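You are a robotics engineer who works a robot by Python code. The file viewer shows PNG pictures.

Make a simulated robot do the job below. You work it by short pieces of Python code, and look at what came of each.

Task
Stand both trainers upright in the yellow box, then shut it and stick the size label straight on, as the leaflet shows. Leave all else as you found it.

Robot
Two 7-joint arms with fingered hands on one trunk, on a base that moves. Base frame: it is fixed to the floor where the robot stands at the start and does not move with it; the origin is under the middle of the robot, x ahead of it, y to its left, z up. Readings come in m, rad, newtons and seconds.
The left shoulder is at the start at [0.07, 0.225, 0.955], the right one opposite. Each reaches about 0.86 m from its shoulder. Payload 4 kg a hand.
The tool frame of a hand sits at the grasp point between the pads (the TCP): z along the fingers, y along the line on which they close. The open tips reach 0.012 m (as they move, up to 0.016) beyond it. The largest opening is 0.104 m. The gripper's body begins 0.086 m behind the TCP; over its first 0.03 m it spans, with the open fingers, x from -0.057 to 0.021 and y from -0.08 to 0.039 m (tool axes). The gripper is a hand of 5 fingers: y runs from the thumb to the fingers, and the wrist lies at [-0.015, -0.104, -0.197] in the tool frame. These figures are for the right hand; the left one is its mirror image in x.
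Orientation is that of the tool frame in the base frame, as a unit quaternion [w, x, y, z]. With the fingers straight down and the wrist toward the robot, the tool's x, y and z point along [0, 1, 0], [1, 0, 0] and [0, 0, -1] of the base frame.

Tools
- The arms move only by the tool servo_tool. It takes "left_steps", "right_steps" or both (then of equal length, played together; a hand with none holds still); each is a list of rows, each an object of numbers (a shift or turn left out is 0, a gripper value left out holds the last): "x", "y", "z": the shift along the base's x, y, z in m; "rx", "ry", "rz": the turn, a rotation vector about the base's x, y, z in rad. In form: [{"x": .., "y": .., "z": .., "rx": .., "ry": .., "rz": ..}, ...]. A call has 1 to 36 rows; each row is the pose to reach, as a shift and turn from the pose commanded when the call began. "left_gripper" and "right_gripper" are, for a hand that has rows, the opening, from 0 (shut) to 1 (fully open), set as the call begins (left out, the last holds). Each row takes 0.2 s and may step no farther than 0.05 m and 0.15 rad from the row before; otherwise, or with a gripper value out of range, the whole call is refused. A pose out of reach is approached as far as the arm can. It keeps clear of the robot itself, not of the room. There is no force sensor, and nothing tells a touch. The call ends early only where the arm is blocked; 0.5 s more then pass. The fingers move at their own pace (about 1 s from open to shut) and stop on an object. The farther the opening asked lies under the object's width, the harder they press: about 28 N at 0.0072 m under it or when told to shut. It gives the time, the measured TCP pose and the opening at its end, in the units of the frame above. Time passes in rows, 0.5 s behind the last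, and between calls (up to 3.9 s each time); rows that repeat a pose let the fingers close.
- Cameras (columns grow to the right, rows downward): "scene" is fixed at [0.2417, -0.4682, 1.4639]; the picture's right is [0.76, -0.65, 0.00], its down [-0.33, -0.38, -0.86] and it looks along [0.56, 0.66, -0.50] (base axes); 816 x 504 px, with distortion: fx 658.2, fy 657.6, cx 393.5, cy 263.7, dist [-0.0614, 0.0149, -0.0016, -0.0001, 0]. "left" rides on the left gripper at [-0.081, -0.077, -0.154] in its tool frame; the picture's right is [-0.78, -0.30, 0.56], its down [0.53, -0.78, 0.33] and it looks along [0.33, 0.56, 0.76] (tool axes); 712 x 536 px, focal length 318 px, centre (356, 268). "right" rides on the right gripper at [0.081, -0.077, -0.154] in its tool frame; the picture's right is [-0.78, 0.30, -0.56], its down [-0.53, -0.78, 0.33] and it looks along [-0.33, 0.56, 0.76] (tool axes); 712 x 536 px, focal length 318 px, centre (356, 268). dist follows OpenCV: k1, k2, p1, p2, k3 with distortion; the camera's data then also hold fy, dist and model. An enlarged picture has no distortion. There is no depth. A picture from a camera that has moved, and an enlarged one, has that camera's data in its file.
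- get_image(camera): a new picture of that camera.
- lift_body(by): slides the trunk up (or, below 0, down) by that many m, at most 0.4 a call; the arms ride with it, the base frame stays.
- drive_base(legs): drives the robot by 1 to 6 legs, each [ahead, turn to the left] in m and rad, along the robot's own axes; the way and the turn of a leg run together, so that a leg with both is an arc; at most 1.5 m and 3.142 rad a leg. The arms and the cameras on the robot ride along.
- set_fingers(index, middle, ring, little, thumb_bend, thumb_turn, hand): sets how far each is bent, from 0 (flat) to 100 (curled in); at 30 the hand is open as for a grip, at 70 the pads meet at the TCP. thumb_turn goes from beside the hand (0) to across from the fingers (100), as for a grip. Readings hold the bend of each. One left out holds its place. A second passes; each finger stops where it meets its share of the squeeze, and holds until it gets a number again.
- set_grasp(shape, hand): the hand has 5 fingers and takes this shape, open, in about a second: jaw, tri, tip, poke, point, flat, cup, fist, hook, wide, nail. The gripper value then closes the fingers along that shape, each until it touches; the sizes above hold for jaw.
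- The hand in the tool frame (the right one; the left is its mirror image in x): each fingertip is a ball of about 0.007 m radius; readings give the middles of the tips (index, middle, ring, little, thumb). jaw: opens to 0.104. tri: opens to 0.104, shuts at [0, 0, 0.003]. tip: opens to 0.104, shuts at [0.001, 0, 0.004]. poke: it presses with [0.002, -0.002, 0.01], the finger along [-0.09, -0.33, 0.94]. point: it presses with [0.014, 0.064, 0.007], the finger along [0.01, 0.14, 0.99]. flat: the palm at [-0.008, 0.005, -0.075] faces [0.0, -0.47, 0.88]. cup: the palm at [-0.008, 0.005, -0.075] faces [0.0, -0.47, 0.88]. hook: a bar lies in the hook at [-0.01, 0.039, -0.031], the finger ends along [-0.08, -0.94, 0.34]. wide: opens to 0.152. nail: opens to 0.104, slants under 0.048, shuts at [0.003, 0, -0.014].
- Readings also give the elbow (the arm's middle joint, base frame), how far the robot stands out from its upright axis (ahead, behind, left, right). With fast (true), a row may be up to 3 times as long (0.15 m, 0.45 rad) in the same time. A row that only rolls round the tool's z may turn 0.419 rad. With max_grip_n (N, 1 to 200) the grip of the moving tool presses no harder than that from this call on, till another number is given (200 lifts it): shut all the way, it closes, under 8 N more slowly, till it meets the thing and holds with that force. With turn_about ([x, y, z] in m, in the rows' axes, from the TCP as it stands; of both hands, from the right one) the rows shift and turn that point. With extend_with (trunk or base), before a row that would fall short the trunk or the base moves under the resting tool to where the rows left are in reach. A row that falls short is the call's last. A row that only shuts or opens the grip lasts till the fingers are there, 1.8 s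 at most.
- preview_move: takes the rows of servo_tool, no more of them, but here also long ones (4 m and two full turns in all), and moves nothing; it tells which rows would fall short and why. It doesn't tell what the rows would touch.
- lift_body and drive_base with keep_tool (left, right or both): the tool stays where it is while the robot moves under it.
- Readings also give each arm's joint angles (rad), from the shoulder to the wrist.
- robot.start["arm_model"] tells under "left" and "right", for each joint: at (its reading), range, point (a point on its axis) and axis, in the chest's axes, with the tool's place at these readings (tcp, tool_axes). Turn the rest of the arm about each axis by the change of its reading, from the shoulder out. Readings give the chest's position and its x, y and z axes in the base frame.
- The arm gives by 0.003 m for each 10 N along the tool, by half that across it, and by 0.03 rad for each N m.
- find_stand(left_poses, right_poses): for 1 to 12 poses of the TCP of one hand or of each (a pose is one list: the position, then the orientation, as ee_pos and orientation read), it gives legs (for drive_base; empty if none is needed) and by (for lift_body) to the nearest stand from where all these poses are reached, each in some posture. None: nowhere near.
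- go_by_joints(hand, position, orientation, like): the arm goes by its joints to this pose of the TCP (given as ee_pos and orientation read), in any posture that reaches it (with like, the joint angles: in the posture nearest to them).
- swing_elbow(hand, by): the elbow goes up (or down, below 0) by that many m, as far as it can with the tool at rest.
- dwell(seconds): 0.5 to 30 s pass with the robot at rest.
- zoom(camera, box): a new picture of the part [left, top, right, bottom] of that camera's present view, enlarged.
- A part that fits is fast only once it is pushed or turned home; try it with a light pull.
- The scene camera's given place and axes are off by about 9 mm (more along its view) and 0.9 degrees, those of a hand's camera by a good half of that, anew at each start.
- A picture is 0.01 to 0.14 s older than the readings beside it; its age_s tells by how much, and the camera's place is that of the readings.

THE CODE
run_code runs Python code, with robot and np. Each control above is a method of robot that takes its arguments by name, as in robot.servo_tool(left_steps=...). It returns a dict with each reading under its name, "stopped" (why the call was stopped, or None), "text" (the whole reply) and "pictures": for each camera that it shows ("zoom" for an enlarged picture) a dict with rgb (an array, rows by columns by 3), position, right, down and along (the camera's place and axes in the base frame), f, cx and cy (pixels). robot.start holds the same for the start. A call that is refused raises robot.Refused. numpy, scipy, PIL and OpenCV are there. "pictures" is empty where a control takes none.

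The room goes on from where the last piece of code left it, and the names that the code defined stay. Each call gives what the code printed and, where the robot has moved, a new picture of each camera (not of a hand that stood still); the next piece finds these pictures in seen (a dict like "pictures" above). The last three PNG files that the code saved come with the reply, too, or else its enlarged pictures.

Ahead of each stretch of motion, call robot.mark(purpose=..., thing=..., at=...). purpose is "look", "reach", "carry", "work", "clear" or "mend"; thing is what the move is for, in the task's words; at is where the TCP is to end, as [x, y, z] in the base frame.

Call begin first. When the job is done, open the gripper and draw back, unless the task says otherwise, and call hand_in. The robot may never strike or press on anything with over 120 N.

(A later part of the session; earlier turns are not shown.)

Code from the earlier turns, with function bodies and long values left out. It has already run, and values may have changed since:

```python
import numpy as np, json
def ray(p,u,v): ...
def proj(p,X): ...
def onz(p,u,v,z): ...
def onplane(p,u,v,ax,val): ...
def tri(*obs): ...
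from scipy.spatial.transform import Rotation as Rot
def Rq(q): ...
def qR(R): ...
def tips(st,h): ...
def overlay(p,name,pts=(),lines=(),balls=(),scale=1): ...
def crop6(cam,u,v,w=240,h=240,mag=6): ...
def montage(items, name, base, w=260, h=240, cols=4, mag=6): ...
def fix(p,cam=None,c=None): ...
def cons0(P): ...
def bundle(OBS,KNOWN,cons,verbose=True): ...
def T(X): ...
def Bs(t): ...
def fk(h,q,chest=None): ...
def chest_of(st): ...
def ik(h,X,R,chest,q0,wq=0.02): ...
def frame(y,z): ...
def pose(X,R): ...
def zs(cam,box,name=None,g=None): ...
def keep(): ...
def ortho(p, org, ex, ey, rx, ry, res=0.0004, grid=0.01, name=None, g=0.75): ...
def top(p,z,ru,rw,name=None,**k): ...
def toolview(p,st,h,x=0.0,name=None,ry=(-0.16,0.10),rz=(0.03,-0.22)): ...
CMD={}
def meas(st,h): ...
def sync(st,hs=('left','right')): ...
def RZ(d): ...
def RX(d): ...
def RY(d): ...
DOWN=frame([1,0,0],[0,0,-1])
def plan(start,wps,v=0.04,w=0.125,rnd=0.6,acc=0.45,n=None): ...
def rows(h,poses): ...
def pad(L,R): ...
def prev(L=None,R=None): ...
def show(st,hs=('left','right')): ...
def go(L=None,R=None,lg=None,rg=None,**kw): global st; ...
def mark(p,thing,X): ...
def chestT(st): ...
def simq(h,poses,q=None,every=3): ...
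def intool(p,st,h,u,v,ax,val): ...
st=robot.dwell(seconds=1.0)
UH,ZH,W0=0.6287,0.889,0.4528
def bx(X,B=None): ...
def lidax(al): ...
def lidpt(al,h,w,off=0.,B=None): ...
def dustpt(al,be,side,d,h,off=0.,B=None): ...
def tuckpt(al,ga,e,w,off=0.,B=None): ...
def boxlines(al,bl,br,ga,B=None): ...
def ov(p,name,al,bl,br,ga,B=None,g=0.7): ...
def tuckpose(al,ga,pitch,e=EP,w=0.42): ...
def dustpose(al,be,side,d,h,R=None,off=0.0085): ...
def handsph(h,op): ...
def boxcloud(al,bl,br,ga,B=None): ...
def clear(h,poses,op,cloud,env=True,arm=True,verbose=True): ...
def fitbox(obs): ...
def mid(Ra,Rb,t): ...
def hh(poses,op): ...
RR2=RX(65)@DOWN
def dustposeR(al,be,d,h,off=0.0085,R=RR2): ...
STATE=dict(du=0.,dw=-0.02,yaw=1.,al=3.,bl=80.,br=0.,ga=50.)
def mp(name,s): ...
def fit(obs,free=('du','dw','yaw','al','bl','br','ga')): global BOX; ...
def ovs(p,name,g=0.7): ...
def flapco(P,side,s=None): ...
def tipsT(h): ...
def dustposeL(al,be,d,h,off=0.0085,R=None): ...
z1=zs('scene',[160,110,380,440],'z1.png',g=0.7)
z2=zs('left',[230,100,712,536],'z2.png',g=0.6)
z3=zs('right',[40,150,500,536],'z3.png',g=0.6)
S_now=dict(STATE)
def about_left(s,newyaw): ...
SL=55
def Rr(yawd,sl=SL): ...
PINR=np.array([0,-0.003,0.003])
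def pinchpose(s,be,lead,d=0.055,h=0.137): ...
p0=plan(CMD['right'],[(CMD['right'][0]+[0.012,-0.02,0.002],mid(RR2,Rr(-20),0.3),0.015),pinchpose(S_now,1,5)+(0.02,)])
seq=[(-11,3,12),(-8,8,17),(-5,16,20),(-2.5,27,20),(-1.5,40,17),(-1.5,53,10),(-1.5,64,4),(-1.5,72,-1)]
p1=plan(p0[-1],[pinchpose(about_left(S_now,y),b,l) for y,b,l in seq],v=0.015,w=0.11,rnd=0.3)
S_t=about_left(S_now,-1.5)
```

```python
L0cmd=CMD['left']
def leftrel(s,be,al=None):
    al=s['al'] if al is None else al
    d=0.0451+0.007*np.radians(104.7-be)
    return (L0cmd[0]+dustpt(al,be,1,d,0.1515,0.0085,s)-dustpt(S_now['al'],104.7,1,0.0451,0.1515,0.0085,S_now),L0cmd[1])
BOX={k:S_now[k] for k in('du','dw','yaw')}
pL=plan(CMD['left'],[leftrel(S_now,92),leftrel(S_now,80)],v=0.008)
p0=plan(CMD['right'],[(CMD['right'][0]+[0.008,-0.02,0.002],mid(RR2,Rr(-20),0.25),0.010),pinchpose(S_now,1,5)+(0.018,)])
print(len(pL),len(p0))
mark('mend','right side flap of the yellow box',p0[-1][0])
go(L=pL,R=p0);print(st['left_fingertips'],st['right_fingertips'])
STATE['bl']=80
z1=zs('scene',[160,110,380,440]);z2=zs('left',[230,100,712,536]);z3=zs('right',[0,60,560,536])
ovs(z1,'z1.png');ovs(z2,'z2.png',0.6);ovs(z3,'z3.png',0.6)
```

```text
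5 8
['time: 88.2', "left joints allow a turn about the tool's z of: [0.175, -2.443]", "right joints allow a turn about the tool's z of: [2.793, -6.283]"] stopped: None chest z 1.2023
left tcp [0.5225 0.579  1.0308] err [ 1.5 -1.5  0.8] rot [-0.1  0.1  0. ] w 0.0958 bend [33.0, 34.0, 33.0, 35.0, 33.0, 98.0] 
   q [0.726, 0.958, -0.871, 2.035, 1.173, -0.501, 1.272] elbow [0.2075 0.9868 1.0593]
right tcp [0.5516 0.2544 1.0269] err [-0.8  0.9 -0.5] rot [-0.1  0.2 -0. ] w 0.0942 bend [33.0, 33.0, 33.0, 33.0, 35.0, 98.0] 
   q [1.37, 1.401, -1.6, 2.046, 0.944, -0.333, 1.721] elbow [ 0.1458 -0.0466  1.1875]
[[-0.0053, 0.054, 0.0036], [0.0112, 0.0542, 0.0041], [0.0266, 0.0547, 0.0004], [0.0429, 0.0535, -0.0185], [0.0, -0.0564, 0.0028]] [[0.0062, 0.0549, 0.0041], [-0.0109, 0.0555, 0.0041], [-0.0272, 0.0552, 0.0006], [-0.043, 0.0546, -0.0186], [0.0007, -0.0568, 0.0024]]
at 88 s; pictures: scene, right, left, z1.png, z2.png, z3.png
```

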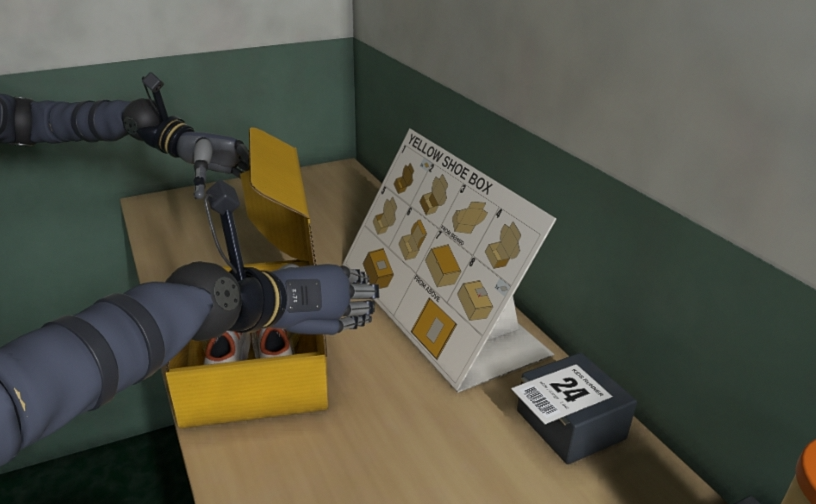

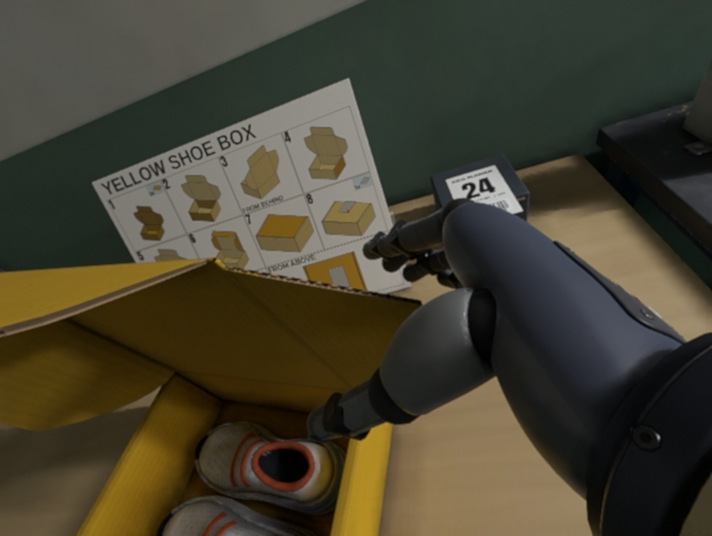

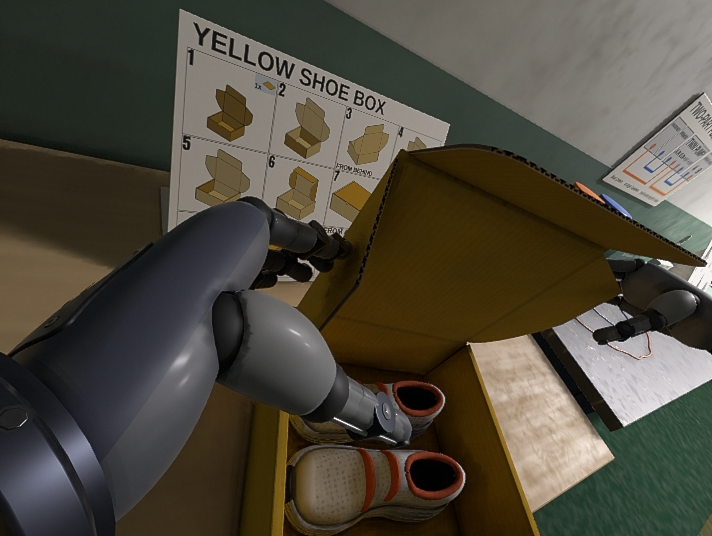

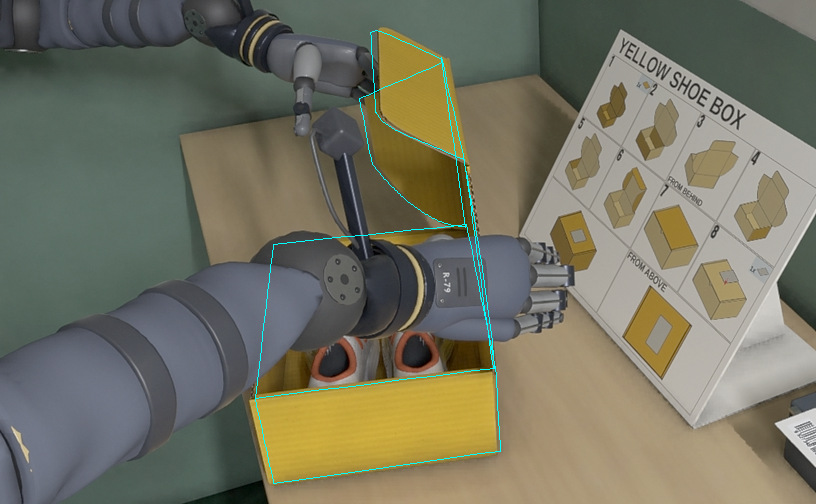

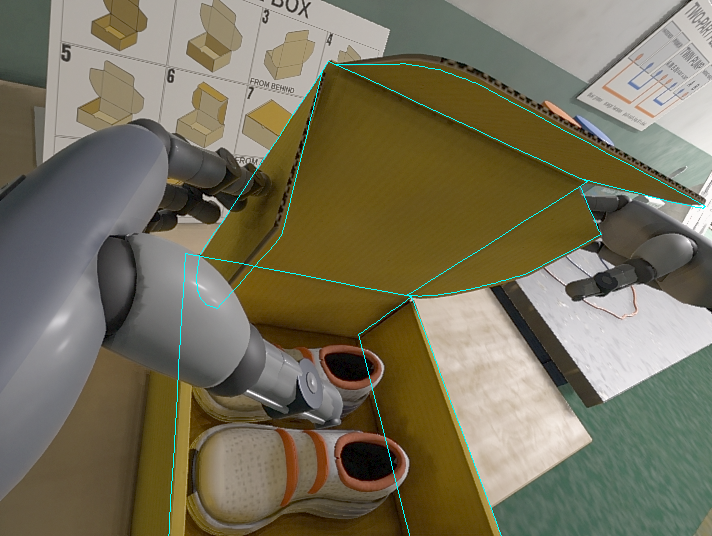

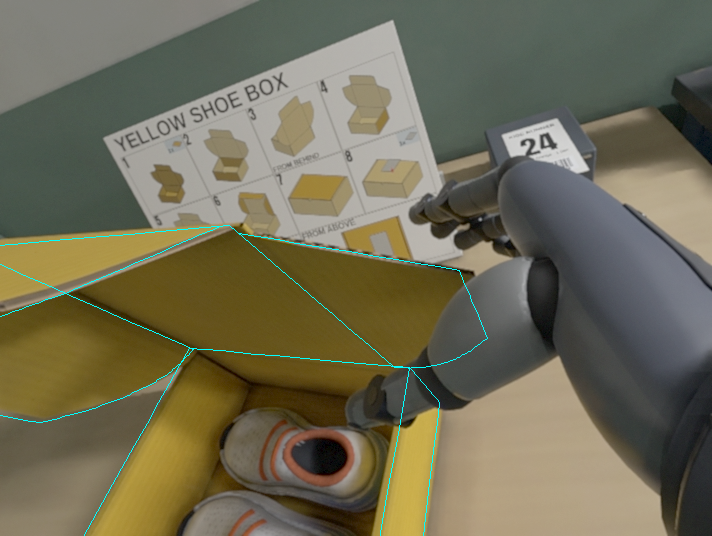

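```python
S_now['al']=3.0
mark('mend','right side flap of the yellow box',p0[-1][0])
go(R=[CMD['right']],rg=0.008,max_grip_n=16);print(st['right_fingertips'])
seqA=[(-11,3,12,81),(-8,8,17,82),(-5,16,20,84),(-2.5,27,20,86),(-1.5,38,18,88)]
pR=plan(CMD['right'],[pinchpose(about_left(S_now,y),b,l) for y,b,l,bl in seqA],v=0.012,w=0.09,rnd=0.3)
pL=plan(CMD['left'],[leftrel(about_left(S_now,y),bl) for y,b,l,bl in seqA],v=0.004,rnd=0.3,n=len(pR))
mark('work','right side flap of the yellow box',pR[-1][0])
go(L=pL,R=pR,max_grip_n=16);print(st['left_fingertips'],st['right_fingertips'])
STATE.update(about_left(S_now,-1.5));STATE.update(bl=88,br=38);BOX={k:STATE[k] for k in('du','dw','yaw')}
z1=zs('scene',[160,110,380,440]);z2=zs('left',[230,100,712,536]);z3=zs('right',[0,60,560,536])
ovs(z1,'z1.png');ovs(z2,'z2.png',0.6);ovs(z3,'z3.png',0.6)
```

```text
['time: 92.5', "right joints allow a turn about the tool's z of: [2.793, -6.283]"] stopped: None chest z 1.2023
right tcp [0.5516 0.2544 1.0271] err [-0.8  0.9 -0.3] rot [-0.   0.1 -0. ] w 0.04 bend [36.0, 70.0, 63.0, 52.0, 59.0, 100.0] 
   q [1.37, 1.401, -1.599, 2.046, 0.946, -0.333, 1.721] elbow [ 0.1458 -0.0466  1.1875]
[[0.0057, 0.0472, 0.0068], [-0.0112, 0.0061, 0.0036], [-0.0284, 0.0154, 0.0006], [-0.0436, 0.0325, -0.0126], [-0.0001, -0.0216, 0.003]]
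['time: 95.4', "left joints allow a turn about the tool's z of: [0.175, -2.967]", "right joints allow a turn about the tool's z of: [1.222, -1.571]"] stopped: None chest z 1.2023
left tcp [0.5151 0.5639 1.0315] err [-0.2  0.3  1.5] rot [-0.1  0.1  0. ] w 0.0936 bend [35.0, 34.0, 33.0, 35.0, 33.0, 98.0] 
   q [0.707, 0.915, -0.857, 2.065, 1.065, -0.539, 1.36] elbow [0.2112 0.9777 1.0502]
right tcp [0.5767 0.2547 1.0271] err [-1.  -1.3  1.3] rot [-0.1 -0.6  0.1] w 0.029 bend [44.0, 69.0, 59.0, 59.0, 64.0, 100.0] 
   q [1.166, 1.138, -1.388, 2.232, 0.229, -1.283, 2.644] elbow [ 0.2171 -0.0152  1.1443]
[[-0.0063, 0.0532, 0.0038], [0.0108, 0.0545, 0.0036], [0.0266, 0.0547, 0.0004], [0.0429, 0.0535, -0.0185], [0.0, -0.0564, 0.0028]] [[0.0062, 0.0392, 0.0068], [-0.0092, 0.0068, 0.0053], [-0.0286, 0.0221, 0.0001], [-0.0425, 0.0237, -0.0118], [0.0005, -0.0088, 0.0013]]
at 95 s; pictures: scene, right, left, z1.png, z2.png, z3.png
```

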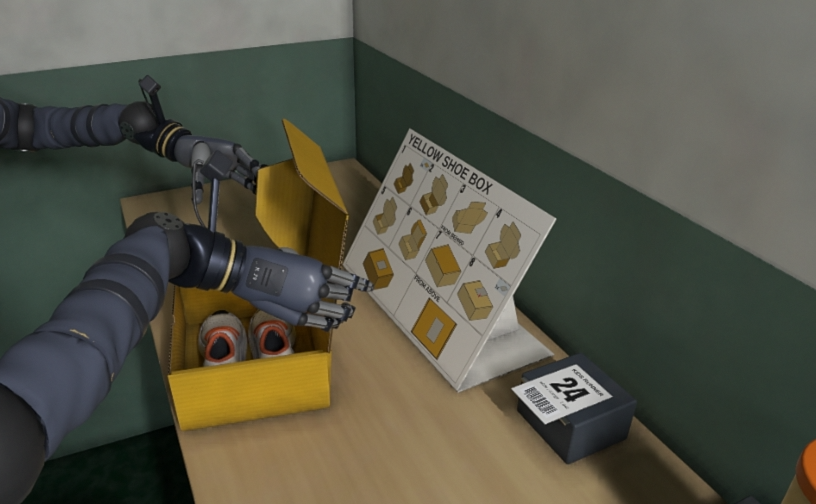

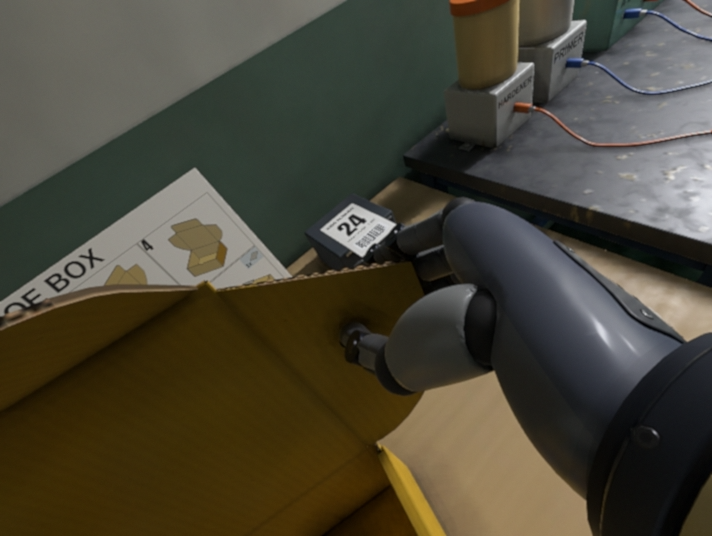

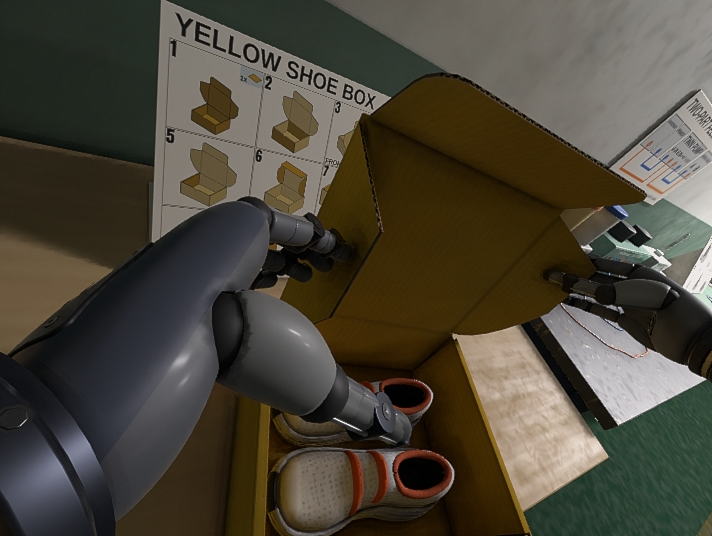

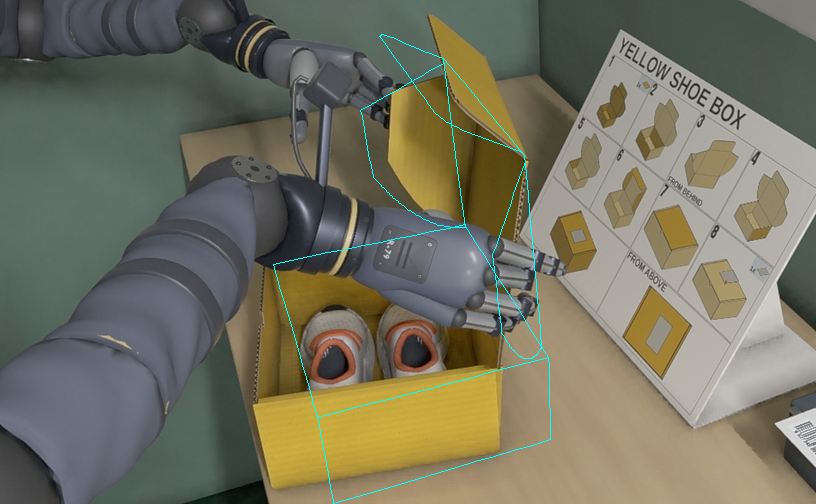

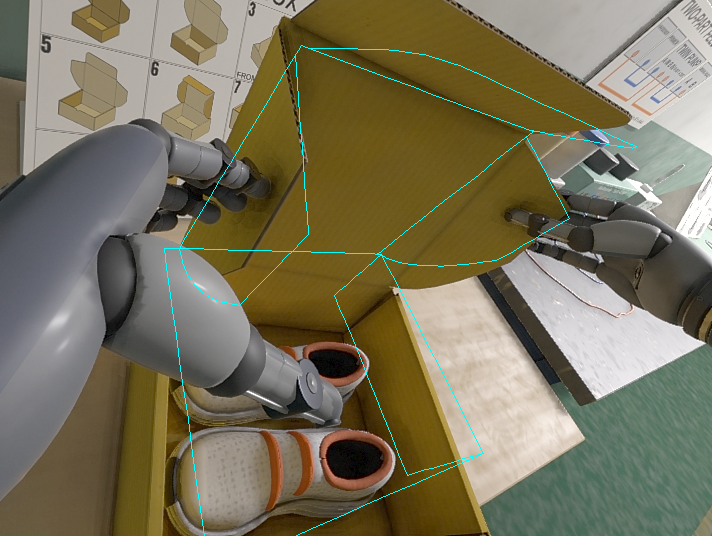

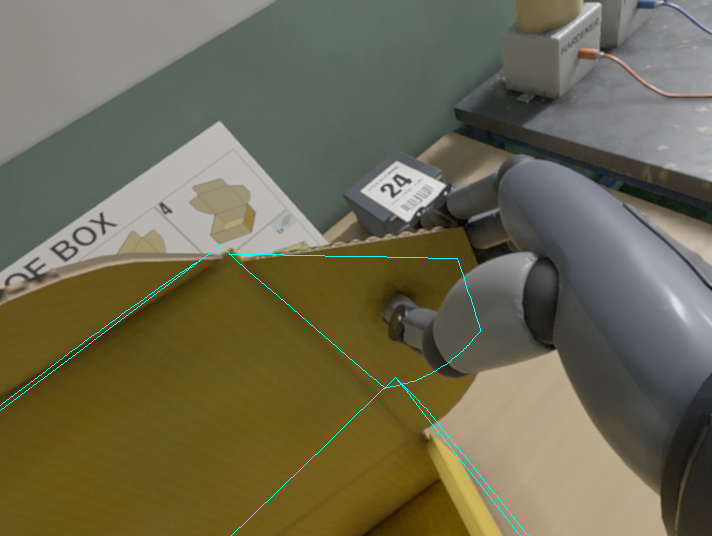

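```python
STATE.update(du=-0.027,dw=-0.005,yaw=-12,al=-12,bl=100,br=35,ga=56)
fit([('FRt',z1,254,404),('BRt',z1,499,368),('FRb',z1,275,488),('lidR',z1,527,158),('dLt',z1,392,91),('dLb',z1,388,159),
     ('BRt',z2,400,289),('lidL',z2,286,17),('dLt',z2,306,159),('dLb',z2,241,269),('dRt',z2,573,197),('lidR',z2,529,126),('leftTop',z2,146,520),
     ('BRt',z3,432,431),('lidR',z3,230,250),('dRt',z3,470,226),('tuckEdge',z1,440,60),('tuckEdge',z2,540,66)])
ovs(z1,'z1.png');ovs(z2,'z2.png');ovs(z3,'z3.png')
print([flapco(p,1).round(4) for p in tipsT('left')]);print([flapco(p,-1).round(4) for p in tipsT('right')])
print({k:mp(k,STATE) for k in('FRt','FLt','BRt','BLt')})
```

```text
[('FRt', 2.3), ('BRt', 1.1), ('FRb', 0.8), ('lidR', 2.0), ('dLt', 1.9), ('dLb', 2.9), ('BRt', 2.6), ('lidL', 1.3), ('dLt', 2.1), ('dLb', 3.5), ('dRt', 9.9), ('lidR', 7.9), ('leftTop', -0.8), ('BRt', 3.1), ('lidR', 1.2), ('dRt', 5.7), ('tuckEdge', 1.6), ('tuckEdge', -1.6)]
{'du': -0.0297, 'dw': -0.0049, 'yaw': -11.2479, 'al': -10.2458, 'bl': 95.6607, 'br': 13.0439, 'ga': 57.2715}
[array([0.0784, 0.1347, 0.008 ]), array([0.0751, 0.1194, 0.0152]), array([0.0736, 0.1064, 0.0245]), array([0.0758, 0.0986, 0.0482]), array([0.1852, 0.1104, 0.0006])]
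[array([0.0661, 0.1458, 0.0378]), array([0.0562, 0.1287, 0.0079]), array([0.0769, 0.116 , 0.0147]), array([0.0924, 0.1093, 0.0074]), array([ 0.0462,  0.1371, -0.0057])]
{'FRt': array([0.3617, 0.3374, 0.886 ]), 'FLt': array([0.4143, 0.6006, 0.886 ]), 'BRt': array([0.5728, 0.2946, 0.886 ]), 'BLt': array([0.6254, 0.5584, 0.886 ])}
at 95 s; pictures: z1.png, z2.png, z3.png
```

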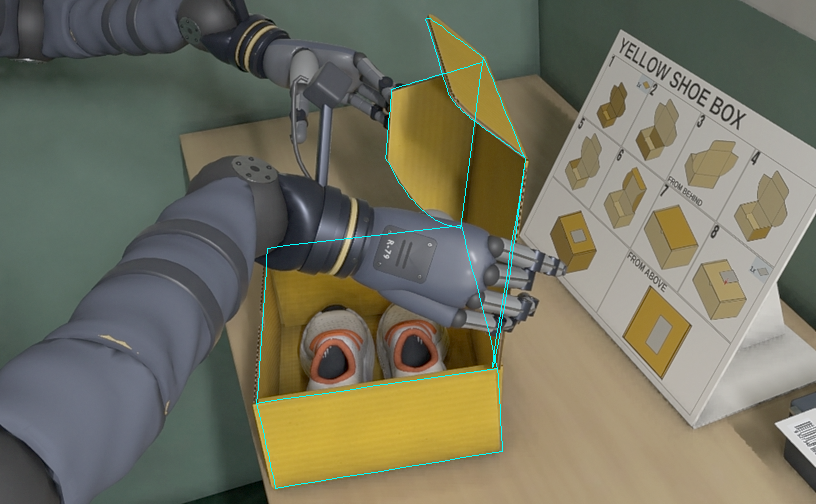

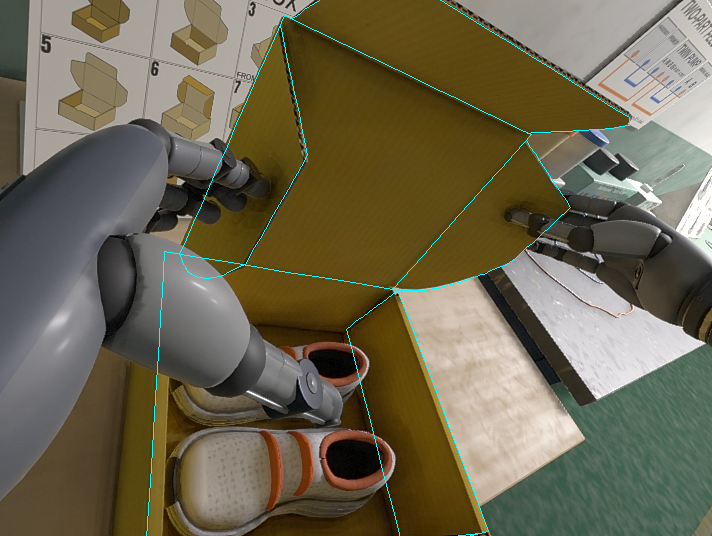

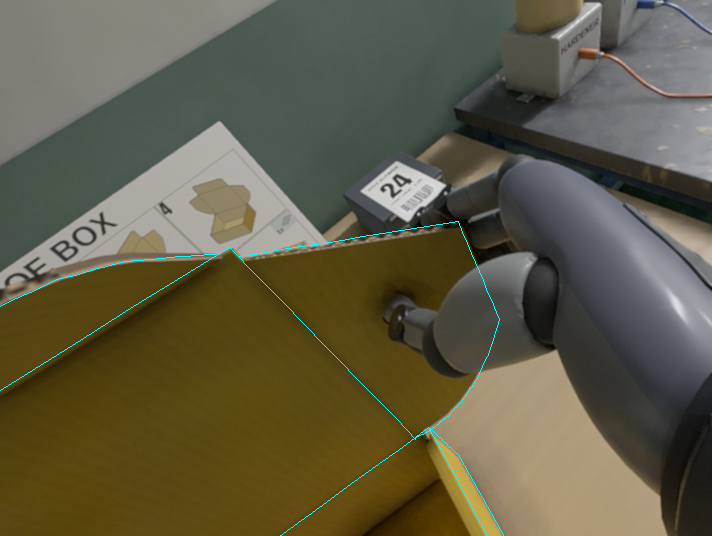

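```python
S1=dict(STATE)
Rh=CMD['right'][1]
pin=meas(st,'right')[0]+meas(st,'right')[1]@np.array([-0.004,-0.001,0.003]);c=flapco(pin,-1);print('pin',c)
def rightrel(al,be,R=None,s=S1):
    R=Rh if R is None else R
    P=CMD0r[0]+Rh@np.array([-0.004,-0.001,0.003])+dustpt(al,be,-1,c[0],c[1],c[2],s)-dustpt(S1['al'],S1['br'],-1,c[0],c[1],c[2],S1)
    return P-R@np.array([-0.004,-0.001,0.003]),R
CMD0r=CMD['right'];CMD0l=CMD['left']
cl=flapco(tipsT('left')[0],1)
def leftrel2(al,be,d,h,s=S1): return CMD0l[0]+dustpt(al,be,1,d,h,cl[2],s)-dustpt(S1['al'],S1['bl'],1,cl[0],cl[1],cl[2],S1),CMD0l[1]
pR=[CMD['right']]+plan(CMD['right'],[rightrel(-6,22),rightrel(-1,32)],v=0.008)
pL=[CMD['left']]+plan(CMD['left'],[leftrel2(-1,96,0.062,0.143)],v=0.003,n=len(pR)-1)
print(pR[-1][0]-CMD['right'][0],pL[-1][0]-CMD['left'][0],len(pR))
mark('work','right side flap of the yellow box',pR[-1][0])
go(L=pL,R=pR,rg=0.0,max_grip_n=40);print(st['left_fingertips'],st['right_fingertips'])
STATE.update(al=-1,br=32)
z1=zs('scene',[160,110,380,440]);z2=zs('left',[230,100,712,536]);z3=zs('right',[0,60,560,536])
ovs(z1,'z1.png');ovs(z2,'z2.png',0.6);ovs(z3,'z3.png',0.6)
```

```text
pin [0.0512 0.1333 0.001 ]
[-0.0353  0.0133  0.0007] [-0.006   0.0025 -0.0025] 8
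['time: 97.5', "left joints allow a turn about the tool's z of: [0.175, -2.269]", "right joints allow a turn about the tool's z of: [1.047, -1.745]"] stopped: None chest z 1.2022
left tcp [0.51   0.5665 1.0293] err [0.7 0.4 1.8] rot [-0.1  0.1  0. ] w 0.0932 bend [36.0, 34.0, 33.0, 35.0, 33.0, 98.0] 
   q [0.686, 0.934, -0.85, 2.086, 1.058, -0.529, 1.367] elbow [0.2035 0.9842 1.048 ]
right tcp [0.543  0.2674 1.0283] err [ 0.7 -2.   1.9] rot [-0.4 -0.9  0.2] w 0.0072 bend [60.0, 67.0, 67.0, 66.0, 72.0, 100.0] 
   q [1.166, 1.154, -1.422, 2.354, 0.187, -1.382, 2.691] elbow [ 0.2104 -0.0144  1.1453]
[[-0.0056, 0.0509, 0.0043], [0.0108, 0.0545, 0.0036], [0.0266, 0.0547, 0.0004], [0.0429, 0.0535, -0.0185], [0.0, -0.0564, 0.0028]] [[0.0046, 0.021, 0.0026], [-0.0108, 0.007, 0.0071], [-0.0268, 0.0107, -0.0008], [-0.0422, 0.0149, -0.0117], [0.0002, -0.004, 0.0018]]
at 97 s; pictures: scene, right, left, z1.png, z2.png, z3.png
```

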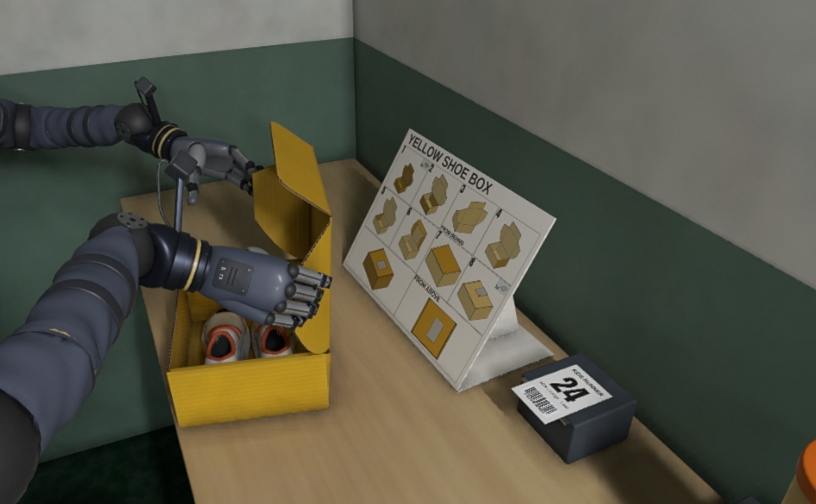

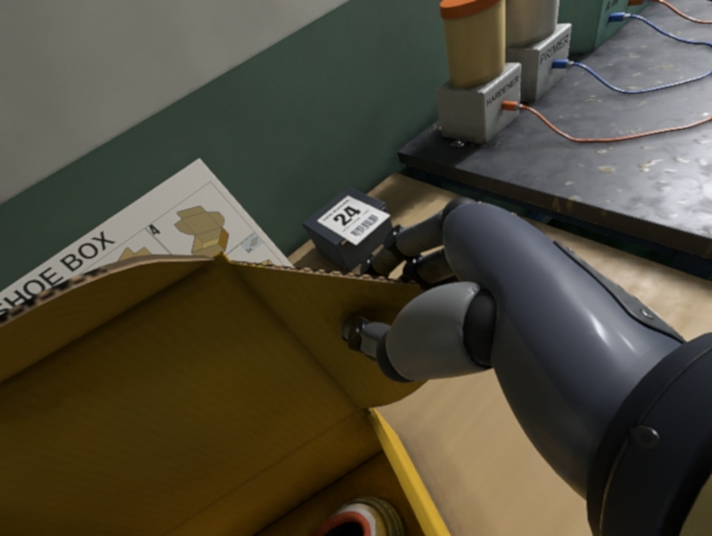

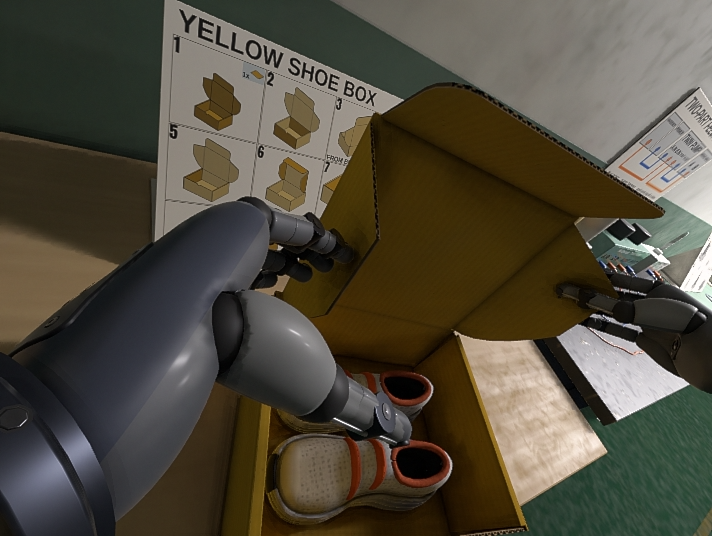

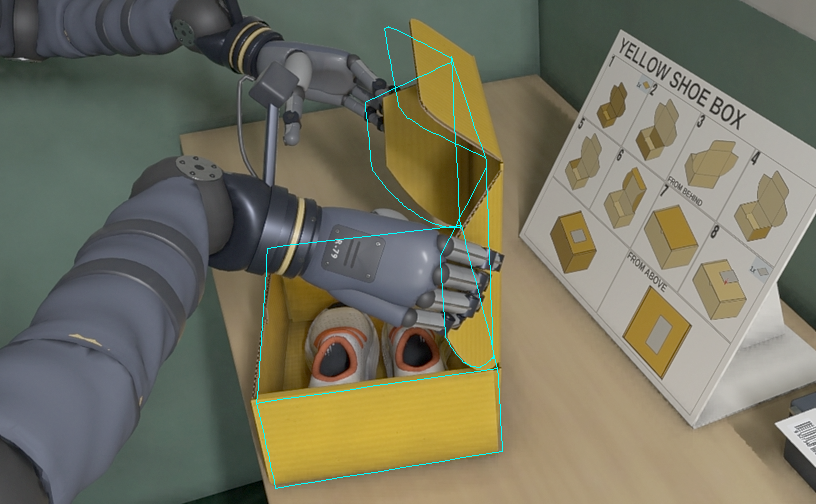

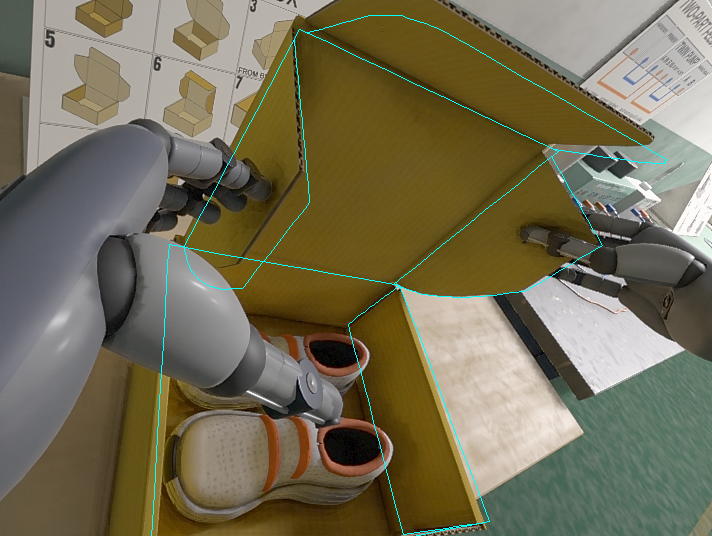

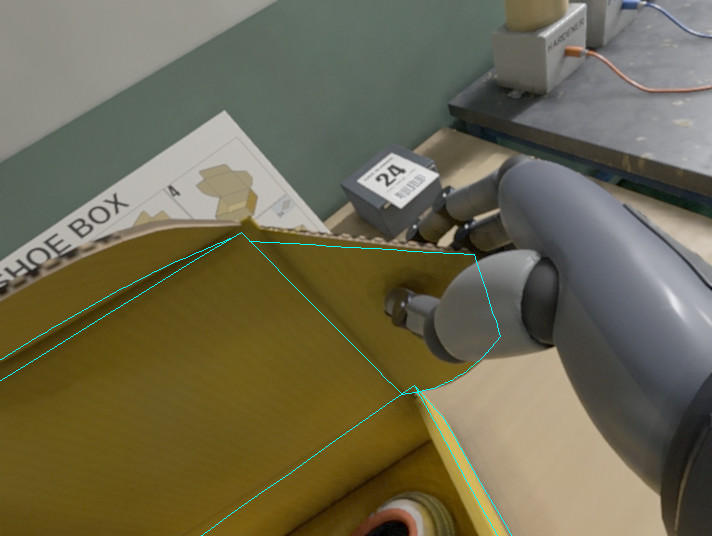

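```python
fit([('FRt',z1,252,399),('BRt',z1,498,366),('lidR',z1,502,165),('lidL',z1,470,53),('dLt',z1,383,98),('dLb',z1,387,163),
     ('BRt',z2,402,289),('lidL',z2,296,18),('dLt',z2,302,170),('dLb',z2,243,262),('lidR',z2,543,148),('FRt',z2,487,529),
     ('lidR',z3,250,218),('BRt',z3,418,388),('tuckEdge',z1,416,70),('tuckEdge',z2,560,70),('dRb',z2,595,250)])
ovs(z1,'z1.png');ovs(z2,'z2.png');ovs(z3,'z3.png')
print([flapco(p,1).round(4) for p in tipsT('left')]);print([flapco(p,-1).round(4) for p in tipsT('right')])
print({k:mp(k,STATE) for k in('FRt','FLt','BRt','BLt')})
```

```text
[('FRt', 1.1), ('BRt', 4.9), ('lidR', 3.8), ('lidL', 4.1), ('dLt', 2.7), ('dLb', 3.3), ('BRt', 1.1), ('lidL', 1.3), ('dLt', 2.8), ('dLb', 1.2), ('lidR', 6.0), ('FRt', 0.6), ('lidR', 2.8), ('BRt', 0.6), ('tuckEdge', -0.6), ('tuckEdge', 0.5), ('dRb', 65.0)]
{'du': -0.0271, 'dw': -0.0027, 'yaw': -13.573, 'al': -4.8899, 'bl': 95.8511, 'br': 27.7581, 'ga': 54.2238}
[array([0.0799, 0.1371, 0.0084]), array([0.0762, 0.1228, 0.0163]), array([0.0762, 0.1096, 0.0256]), array([0.08  , 0.1023, 0.0492]), array([ 0.186 ,  0.1239, -0.0024])]
[array([0.054 , 0.1415, 0.0163]), array([0.0544, 0.125 , 0.0029]), array([0.0701, 0.1157, 0.003 ]), array([0.088 , 0.1085, 0.0027]), array([ 0.05  ,  0.1363, -0.0082])]
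{'FRt': array([0.36 , 0.345, 0.886]), 'FLt': array([0.4231, 0.6059, 0.886 ]), 'BRt': array([0.5692, 0.2937, 0.886 ]), 'BLt': array([0.6324, 0.5552, 0.886 ])}
at 97 s; pictures: z1.png, z2.png, z3.png
```

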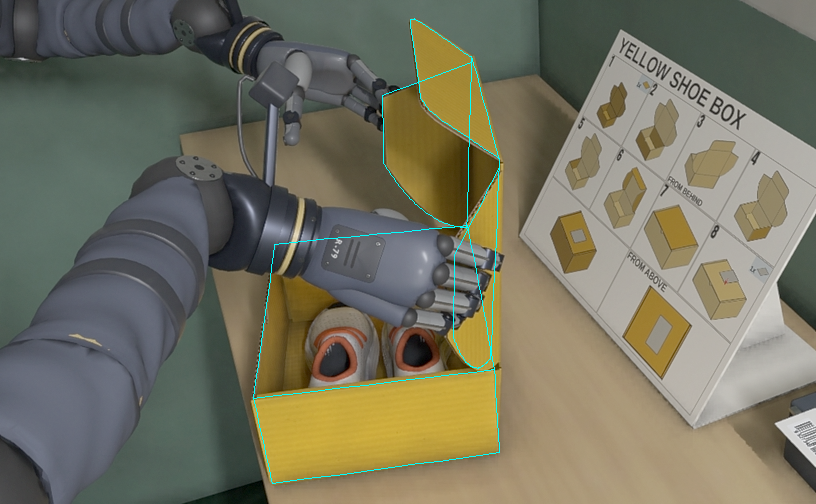

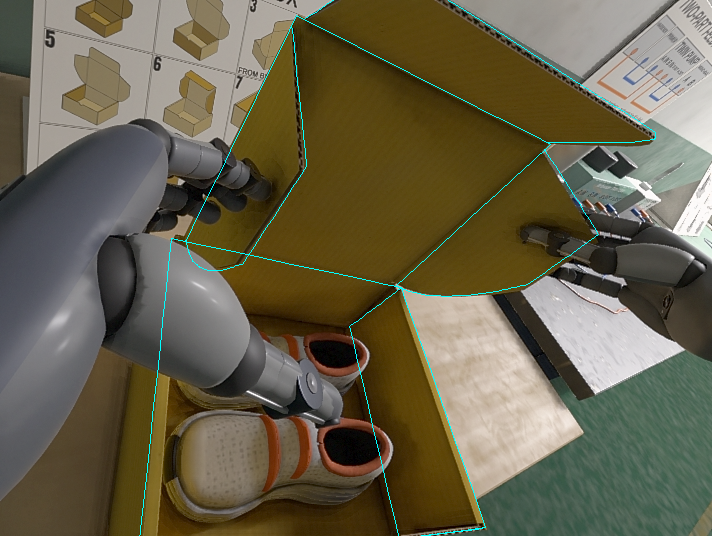

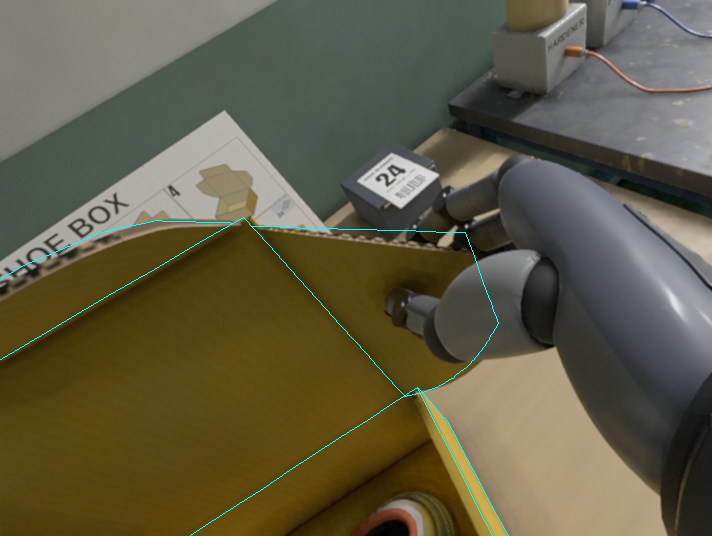

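```python
fit([('FRt',z1,252,399),('BRt',z1,498,366),('lidR',z1,502,165),('lidL',z1,470,53),('dLt',z1,383,98),('dLb',z1,387,163),
     ('BRt',z2,402,289),('lidL',z2,296,18),('dLt',z2,302,170),('dLb',z2,243,262),('lidR',z2,543,148),('FRt',z2,487,529),
     ('lidR',z3,250,218),('BRt',z3,418,388),('tuckEdge',z1,416,70),('tuckEdge',z2,560,70),('dRt',z2,595,250),('dRt',z3,476,252)])
print([flapco(p,-1).round(4) for p in tipsT('right')])
S2=dict(STATE);CMD0r=CMD['right'];CMD0l=CMD['left']
PINT=np.array([-0.004,0.002,0.003])
c=flapco(meas(st,'right')[0]+meas(st,'right')[1]@PINT,-1);cl=flapco(tipsT('left')[0],1);print(c,cl)
def about_pt(s,newyaw,f):
    c0=f(s);t=dict(s);t['yaw']=newyaw;c1=f(t);t['du']+=c0[0]-c1[0];t['dw']+=c0[1]-c1[1];return t
piv=lambda s:lidpt(0,0,W0+0.06,0,s)
def rightrel(s,al,be,hy):
    R=Rr(hy);P=CMD0r[0]+CMD0r[1]@PINT+dustpt(al,be,-1,c[0],c[1],c[2],s)-dustpt(S2['al'],S2['br'],-1,c[0],c[1],c[2],S2)
    return P-R@PINT,R
def leftrel2(s,al,be,d,h,off=0): return CMD0l[0]+dustpt(al,be,1,d,h,cl[2]+off,s)-dustpt(S2['al'],S2['bl'],1,cl[0],cl[1],cl[2],S2),CMD0l[1]
print(np.degrees(Rot.from_matrix(CMD0r[1]@Rr(0).T).as_rotvec()))
seqB=[(-10,41,-61),(-6,50,-66),(-3,60,-72),(-2,70,-78),(-2,82,-85),(-2,95,-92)]
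pR=plan(CMD['right'],[rightrel(about_pt(S2,y,piv),-4,b,hy) for y,b,hy in seqB],v=0.012,w=0.09,rnd=0.3)
prev(R=pR);simq('right',pR,every=2)
Sx=about_pt(S2,-2,piv);print({k:mp(k,Sx) for k in('FRt','FLt','BRt','BLt')})
BOX={k:Sx[k] for k in('du','dw','yaw')};o=clear('right',pR[-2:],0.0,boxcloud(-4,95,95,55),arm=False);BOX={k:S2[k] for k in('du','dw','yaw')}
```

```text
[('FRt', 1.3), ('BRt', 5.0), ('lidR', 4.3), ('lidL', 4.1), ('dLt', 2.3), ('dLb', 2.8), ('BRt', 1.2), ('lidL', 1.4), ('dLt', 2.3), ('dLb', 1.2), ('lidR', 6.5), ('FRt', 0.9), ('lidR', 2.3), ('BRt', 1.0), ('tuckEdge', -0.1), ('tuckEdge', 0.1), ('dRt', 8.9), ('dRt', 3.7)]
{'du': -0.0265, 'dw': -0.0029, 'yaw': -13.8171, 'al': -4.5299, 'bl': 95.747, 'br': 35.8108, 'ga': 53.5439}
[array([0.0503, 0.1416, 0.0243]), array([0.0526, 0.1251, 0.011 ]), array([0.0682, 0.1159, 0.0132]), array([0.086 , 0.1087, 0.0156]), array([ 0.0498,  0.1365, -0.0006])]
[0.0518 0.1327 0.0055] [0.0803 0.1376 0.0085]
[  0.    0.  -57.5]
10 rows: every row is in reach
right fingertips at the last pose, as now bent (base frame): [[0.622, 0.125, 1.03], [0.621, 0.14, 1.015], [0.605, 0.141, 1.006], [0.587, 0.142, 1.0], [0.627, 0.15, 1.027]]
0 [0.5446 0.2692 1.0265] [ 1.17  1.14 -1.42  2.35  0.21 -1.41  2.7 ] 0.0 0.0 elb [ 0.218 -0.015  1.144] wr [0.345 0.269 1.127]
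2 [0.5599 0.2706 1.0269] [ 1.18  1.03 -1.41  2.29  0.21 -1.56  2.74] 0.0 0.0 elb [0.247 0.005 1.134] wr [0.362 0.293 1.128]
4 [0.5678 0.2788 1.0276] [ 1.19  0.87 -1.4   2.22  0.21 -1.8   2.81] 0.0 0.0 elb [0.284 0.037 1.121] wr [0.376 0.334 1.129]
6 [0.5651 0.2918 1.028 ] [ 1.29  0.73 -1.51  2.15  0.28 -2.01  2.98] 0.0 0.0 elb [0.322 0.073 1.132] wr [0.385 0.377 1.129]
8 [0.5637 0.3038 1.0281] [ 1.29  0.7  -1.49  2.11  0.31 -2.01  3.  ] 0.0124 0.103 elb [0.327 0.081 1.13 ] wr [0.397 0.384 1.131]
9 [0.5636 0.3054 1.0281] [ 1.29  0.69 -1.49  2.1   0.32 -2.01  3.  ] 0.0141 0.117 elb [0.328 0.082 1.129] wr [0.398 0.385 1.131]
{'FRt': array([0.3937, 0.2965, 0.886 ]), 'FLt': array([0.4032, 0.5647, 0.886 ]), 'BRt': array([0.6089, 0.2882, 0.886 ]), 'BLt': array([0.6184, 0.557 , 0.886 ])}
0 [0.564 0.304 1.028] {'dustR': (-3, 49)} 
1 [0.564 0.305 1.028] {'dustR': (-2, 49)}
at 97 s; pictures: scene
```

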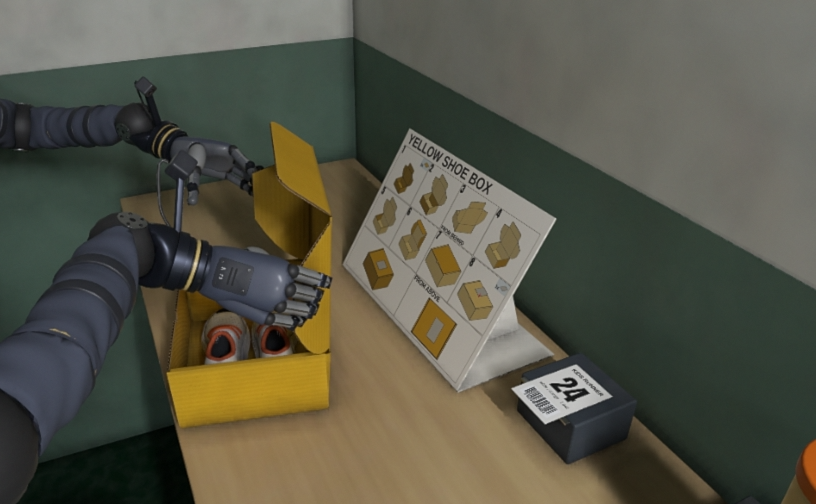

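```python
a=S2['al']
wp=[leftrel2(S2,a,80,0.082,0.138),leftrel2(S2,a,62,0.083,0.139),leftrel2(S2,a,54,0.076,0.142,0.001),leftrel2(S2,a,54,0.055,0.149,0.001),leftrel2(S2,a,66,0.051,0.150),leftrel2(S2,a,80,0.049,0.150),leftrel2(S2,a,94,0.0475,0.150)]
pL=plan(CMD['left'],wp,v=0.014,rnd=0.35)
prev(L=pL)
mark('mend','left side flap of the yellow box',pL[-1][0])
go(L=pL);print(st['left_fingertips'],st['right_fingertips'])
z1=zs('scene',[160,110,380,440]);z2=zs('left',[230,100,712,536]);z3=zs('right',[0,60,560,536])
ovs(z1,'z1.png');ovs(z2,'z2.png',0.6);ovs(z3,'z3.png',0.6)
```

```text
11 rows: every row is in reach
left fingertips at the last pose, as now bent (base frame): [[0.72, 0.38, 1.042], [0.726, 0.386, 1.027], [0.728, 0.396, 1.014], [0.734, 0.418, 1.007], [0.618, 0.411, 1.037]]
['time: 100.2', "left joints allow a turn about the tool's z of: [0.175, -2.443]"] stopped: None chest z 1.2025
left tcp [0.5439 0.5641 1.0392] err [0.9 1.4 1.9] rot [-0.1  0.   0.1] w 0.0952 bend [32.0, 34.0, 33.0, 35.0, 33.0, 98.0] 
   q [0.799, 0.88, -0.904, 1.969, 1.152, -0.536, 1.293] elbow [0.2266 0.9696 1.0585]
[[-0.0057, 0.0561, 0.0044], [0.0108, 0.0545, 0.0036], [0.0266, 0.0547, 0.0004], [0.0429, 0.0535, -0.0185], [0.0, -0.0564, 0.0028]] [[0.0046, 0.021, 0.0026], [-0.0119, 0.0071, 0.0059], [-0.0268, 0.0098, -0.0002], [-0.0431, 0.0127, -0.0129], [0.0002, -0.004, 0.0018]]
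at 100 s; pictures: scene, left, z1.png, z2.png, z3.png
```

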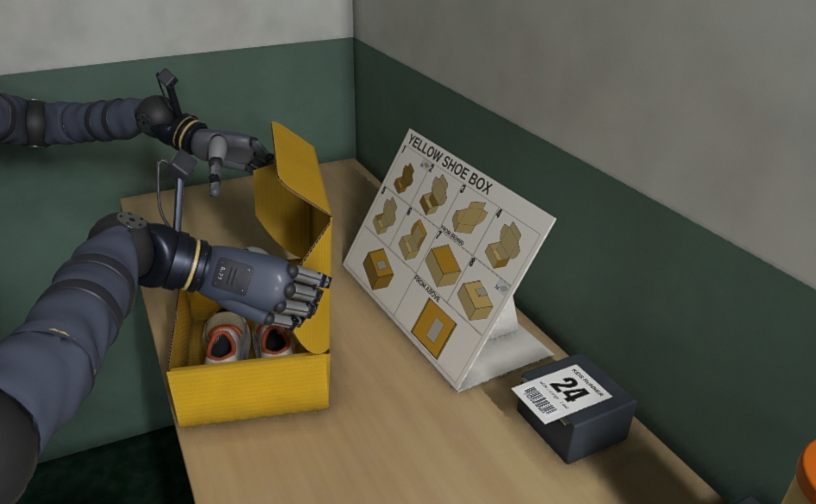

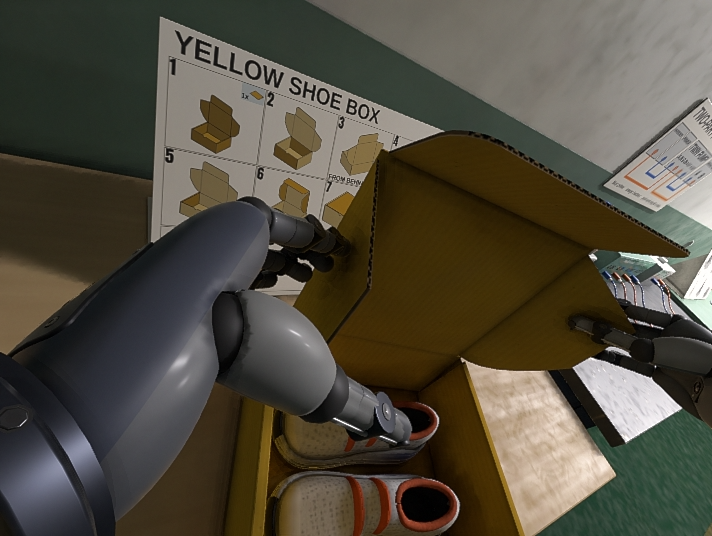

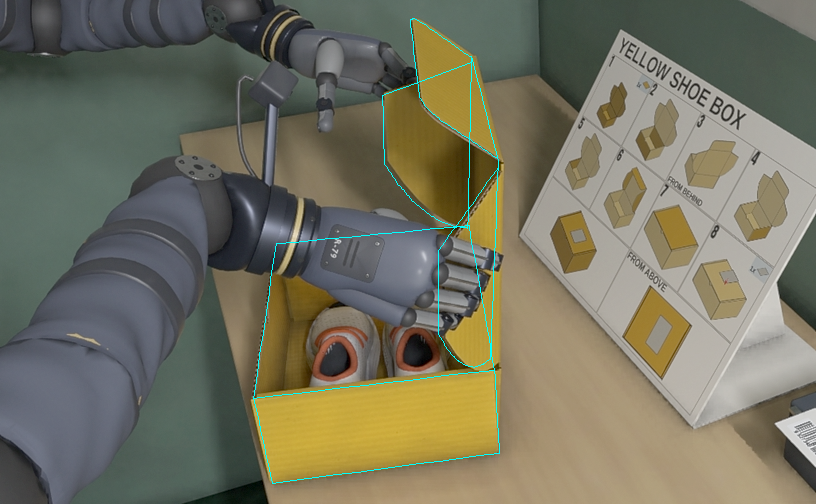

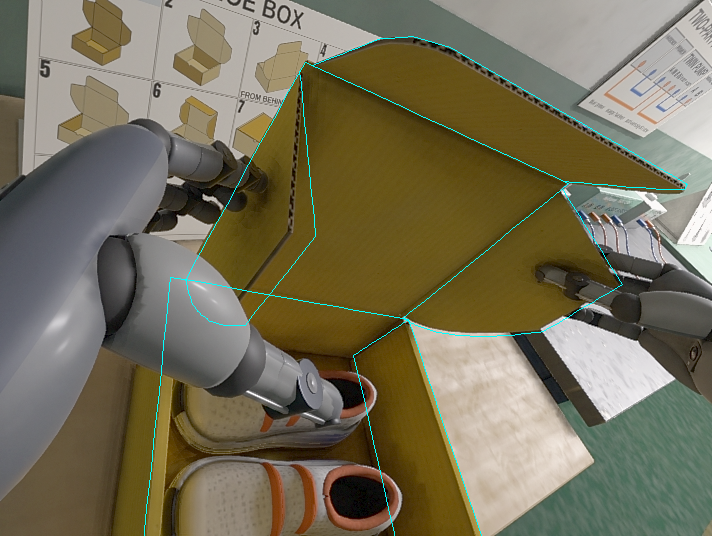

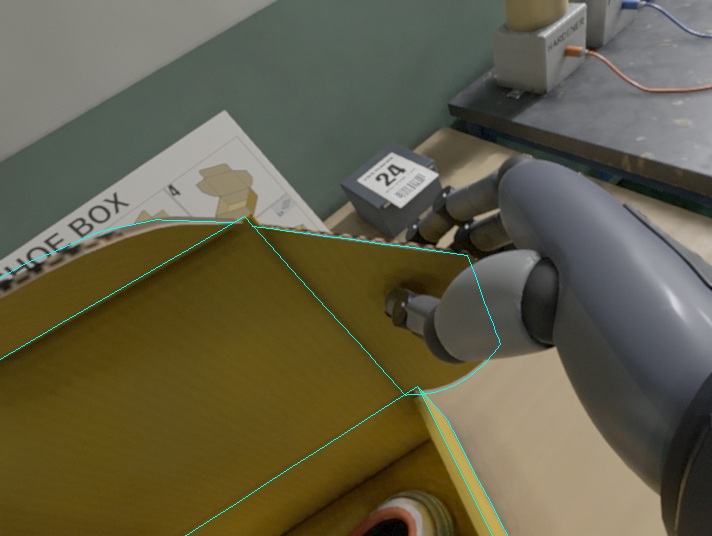

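```python
seq1=[(-11,39,-60),(-8,45,-63),(-5,52,-67),(-2.5,61,-73)]
pR=plan(CMD['right'],[rightrel(about_pt(S2,y,piv),-3,b,hy) for y,b,hy in seq1],v=0.006,w=0.06,rnd=0.3)
pL=plan(CMD['left'],[leftrel2(about_pt(S2,y,piv),-3,97,0.0475,0.150) for y,b,hy in seq1],v=0.004,rnd=0.3,n=len(pR))
print(len(pR),pR[-1][0]-CMD['right'][0],pL[-1][0]-CMD['left'][0])
mark('work','right side flap of the yellow box',pR[-1][0])
go(L=pL,R=pR);print(st['left_fingertips'],st['right_fingertips'])
STATE.update(about_pt(S2,-2.5,piv));STATE.update(al=-3,bl=92,br=61);BOX={k:STATE[k] for k in('du','dw','yaw')}
z1=zs('scene',[160,110,380,440]);z2=zs('left',[230,100,712,536]);z3=zs('right',[0,60,560,536])
ovs(z1,'z1.png');ovs(z2,'z2.png',0.6);ovs(z3,'z3.png',0.6)
```

```text
8 [0.0248 0.0071 0.0004] [-0.0185 -0.0075 -0.001 ]
['time: 103.0', "left joints allow a turn about the tool's z of: [0.175, -2.967]", "right joints allow a turn about the tool's z of: [0.698, -2.269]"] stopped: None chest z 1.2033
left tcp [0.5248 0.5555 1.0369] err [0.4 0.3 0.6] rot [-0.  -0.1 -0. ] w 0.0935 bend [36.0, 34.0, 33.0, 35.0, 33.0, 98.0] 
   q [0.75, 0.887, -0.883, 2.039, 1.058, -0.552, 1.375] elbow [0.222  0.9747 1.0478]
right tcp [0.5667 0.2747 1.0327] err [-0.4 -1.8  5.8] rot [-0.3 -0.7 -0. ] w 0.0073 bend [60.0, 69.0, 68.0, 67.0, 72.0, 100.0] 
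   q [1.173, 0.906, -1.389, 2.239, 0.19, -1.763, 2.789] elbow [0.2749 0.0323 1.1232]
[[-0.0062, 0.0511, 0.0039], [0.0108, 0.0545, 0.0036], [0.0266, 0.0547, 0.0004], [0.0429, 0.0535, -0.0185], [0.0, -0.0564, 0.0028]] [[0.0046, 0.021, 0.0026], [-0.0105, 0.0079, 0.0061], [-0.0274, 0.0108, 0.0], [-0.043, 0.0141, -0.012], [0.0002, -0.004, 0.0018]]
at 103 s; pictures: scene, right, left, z1.png, z2.png, z3.png
```

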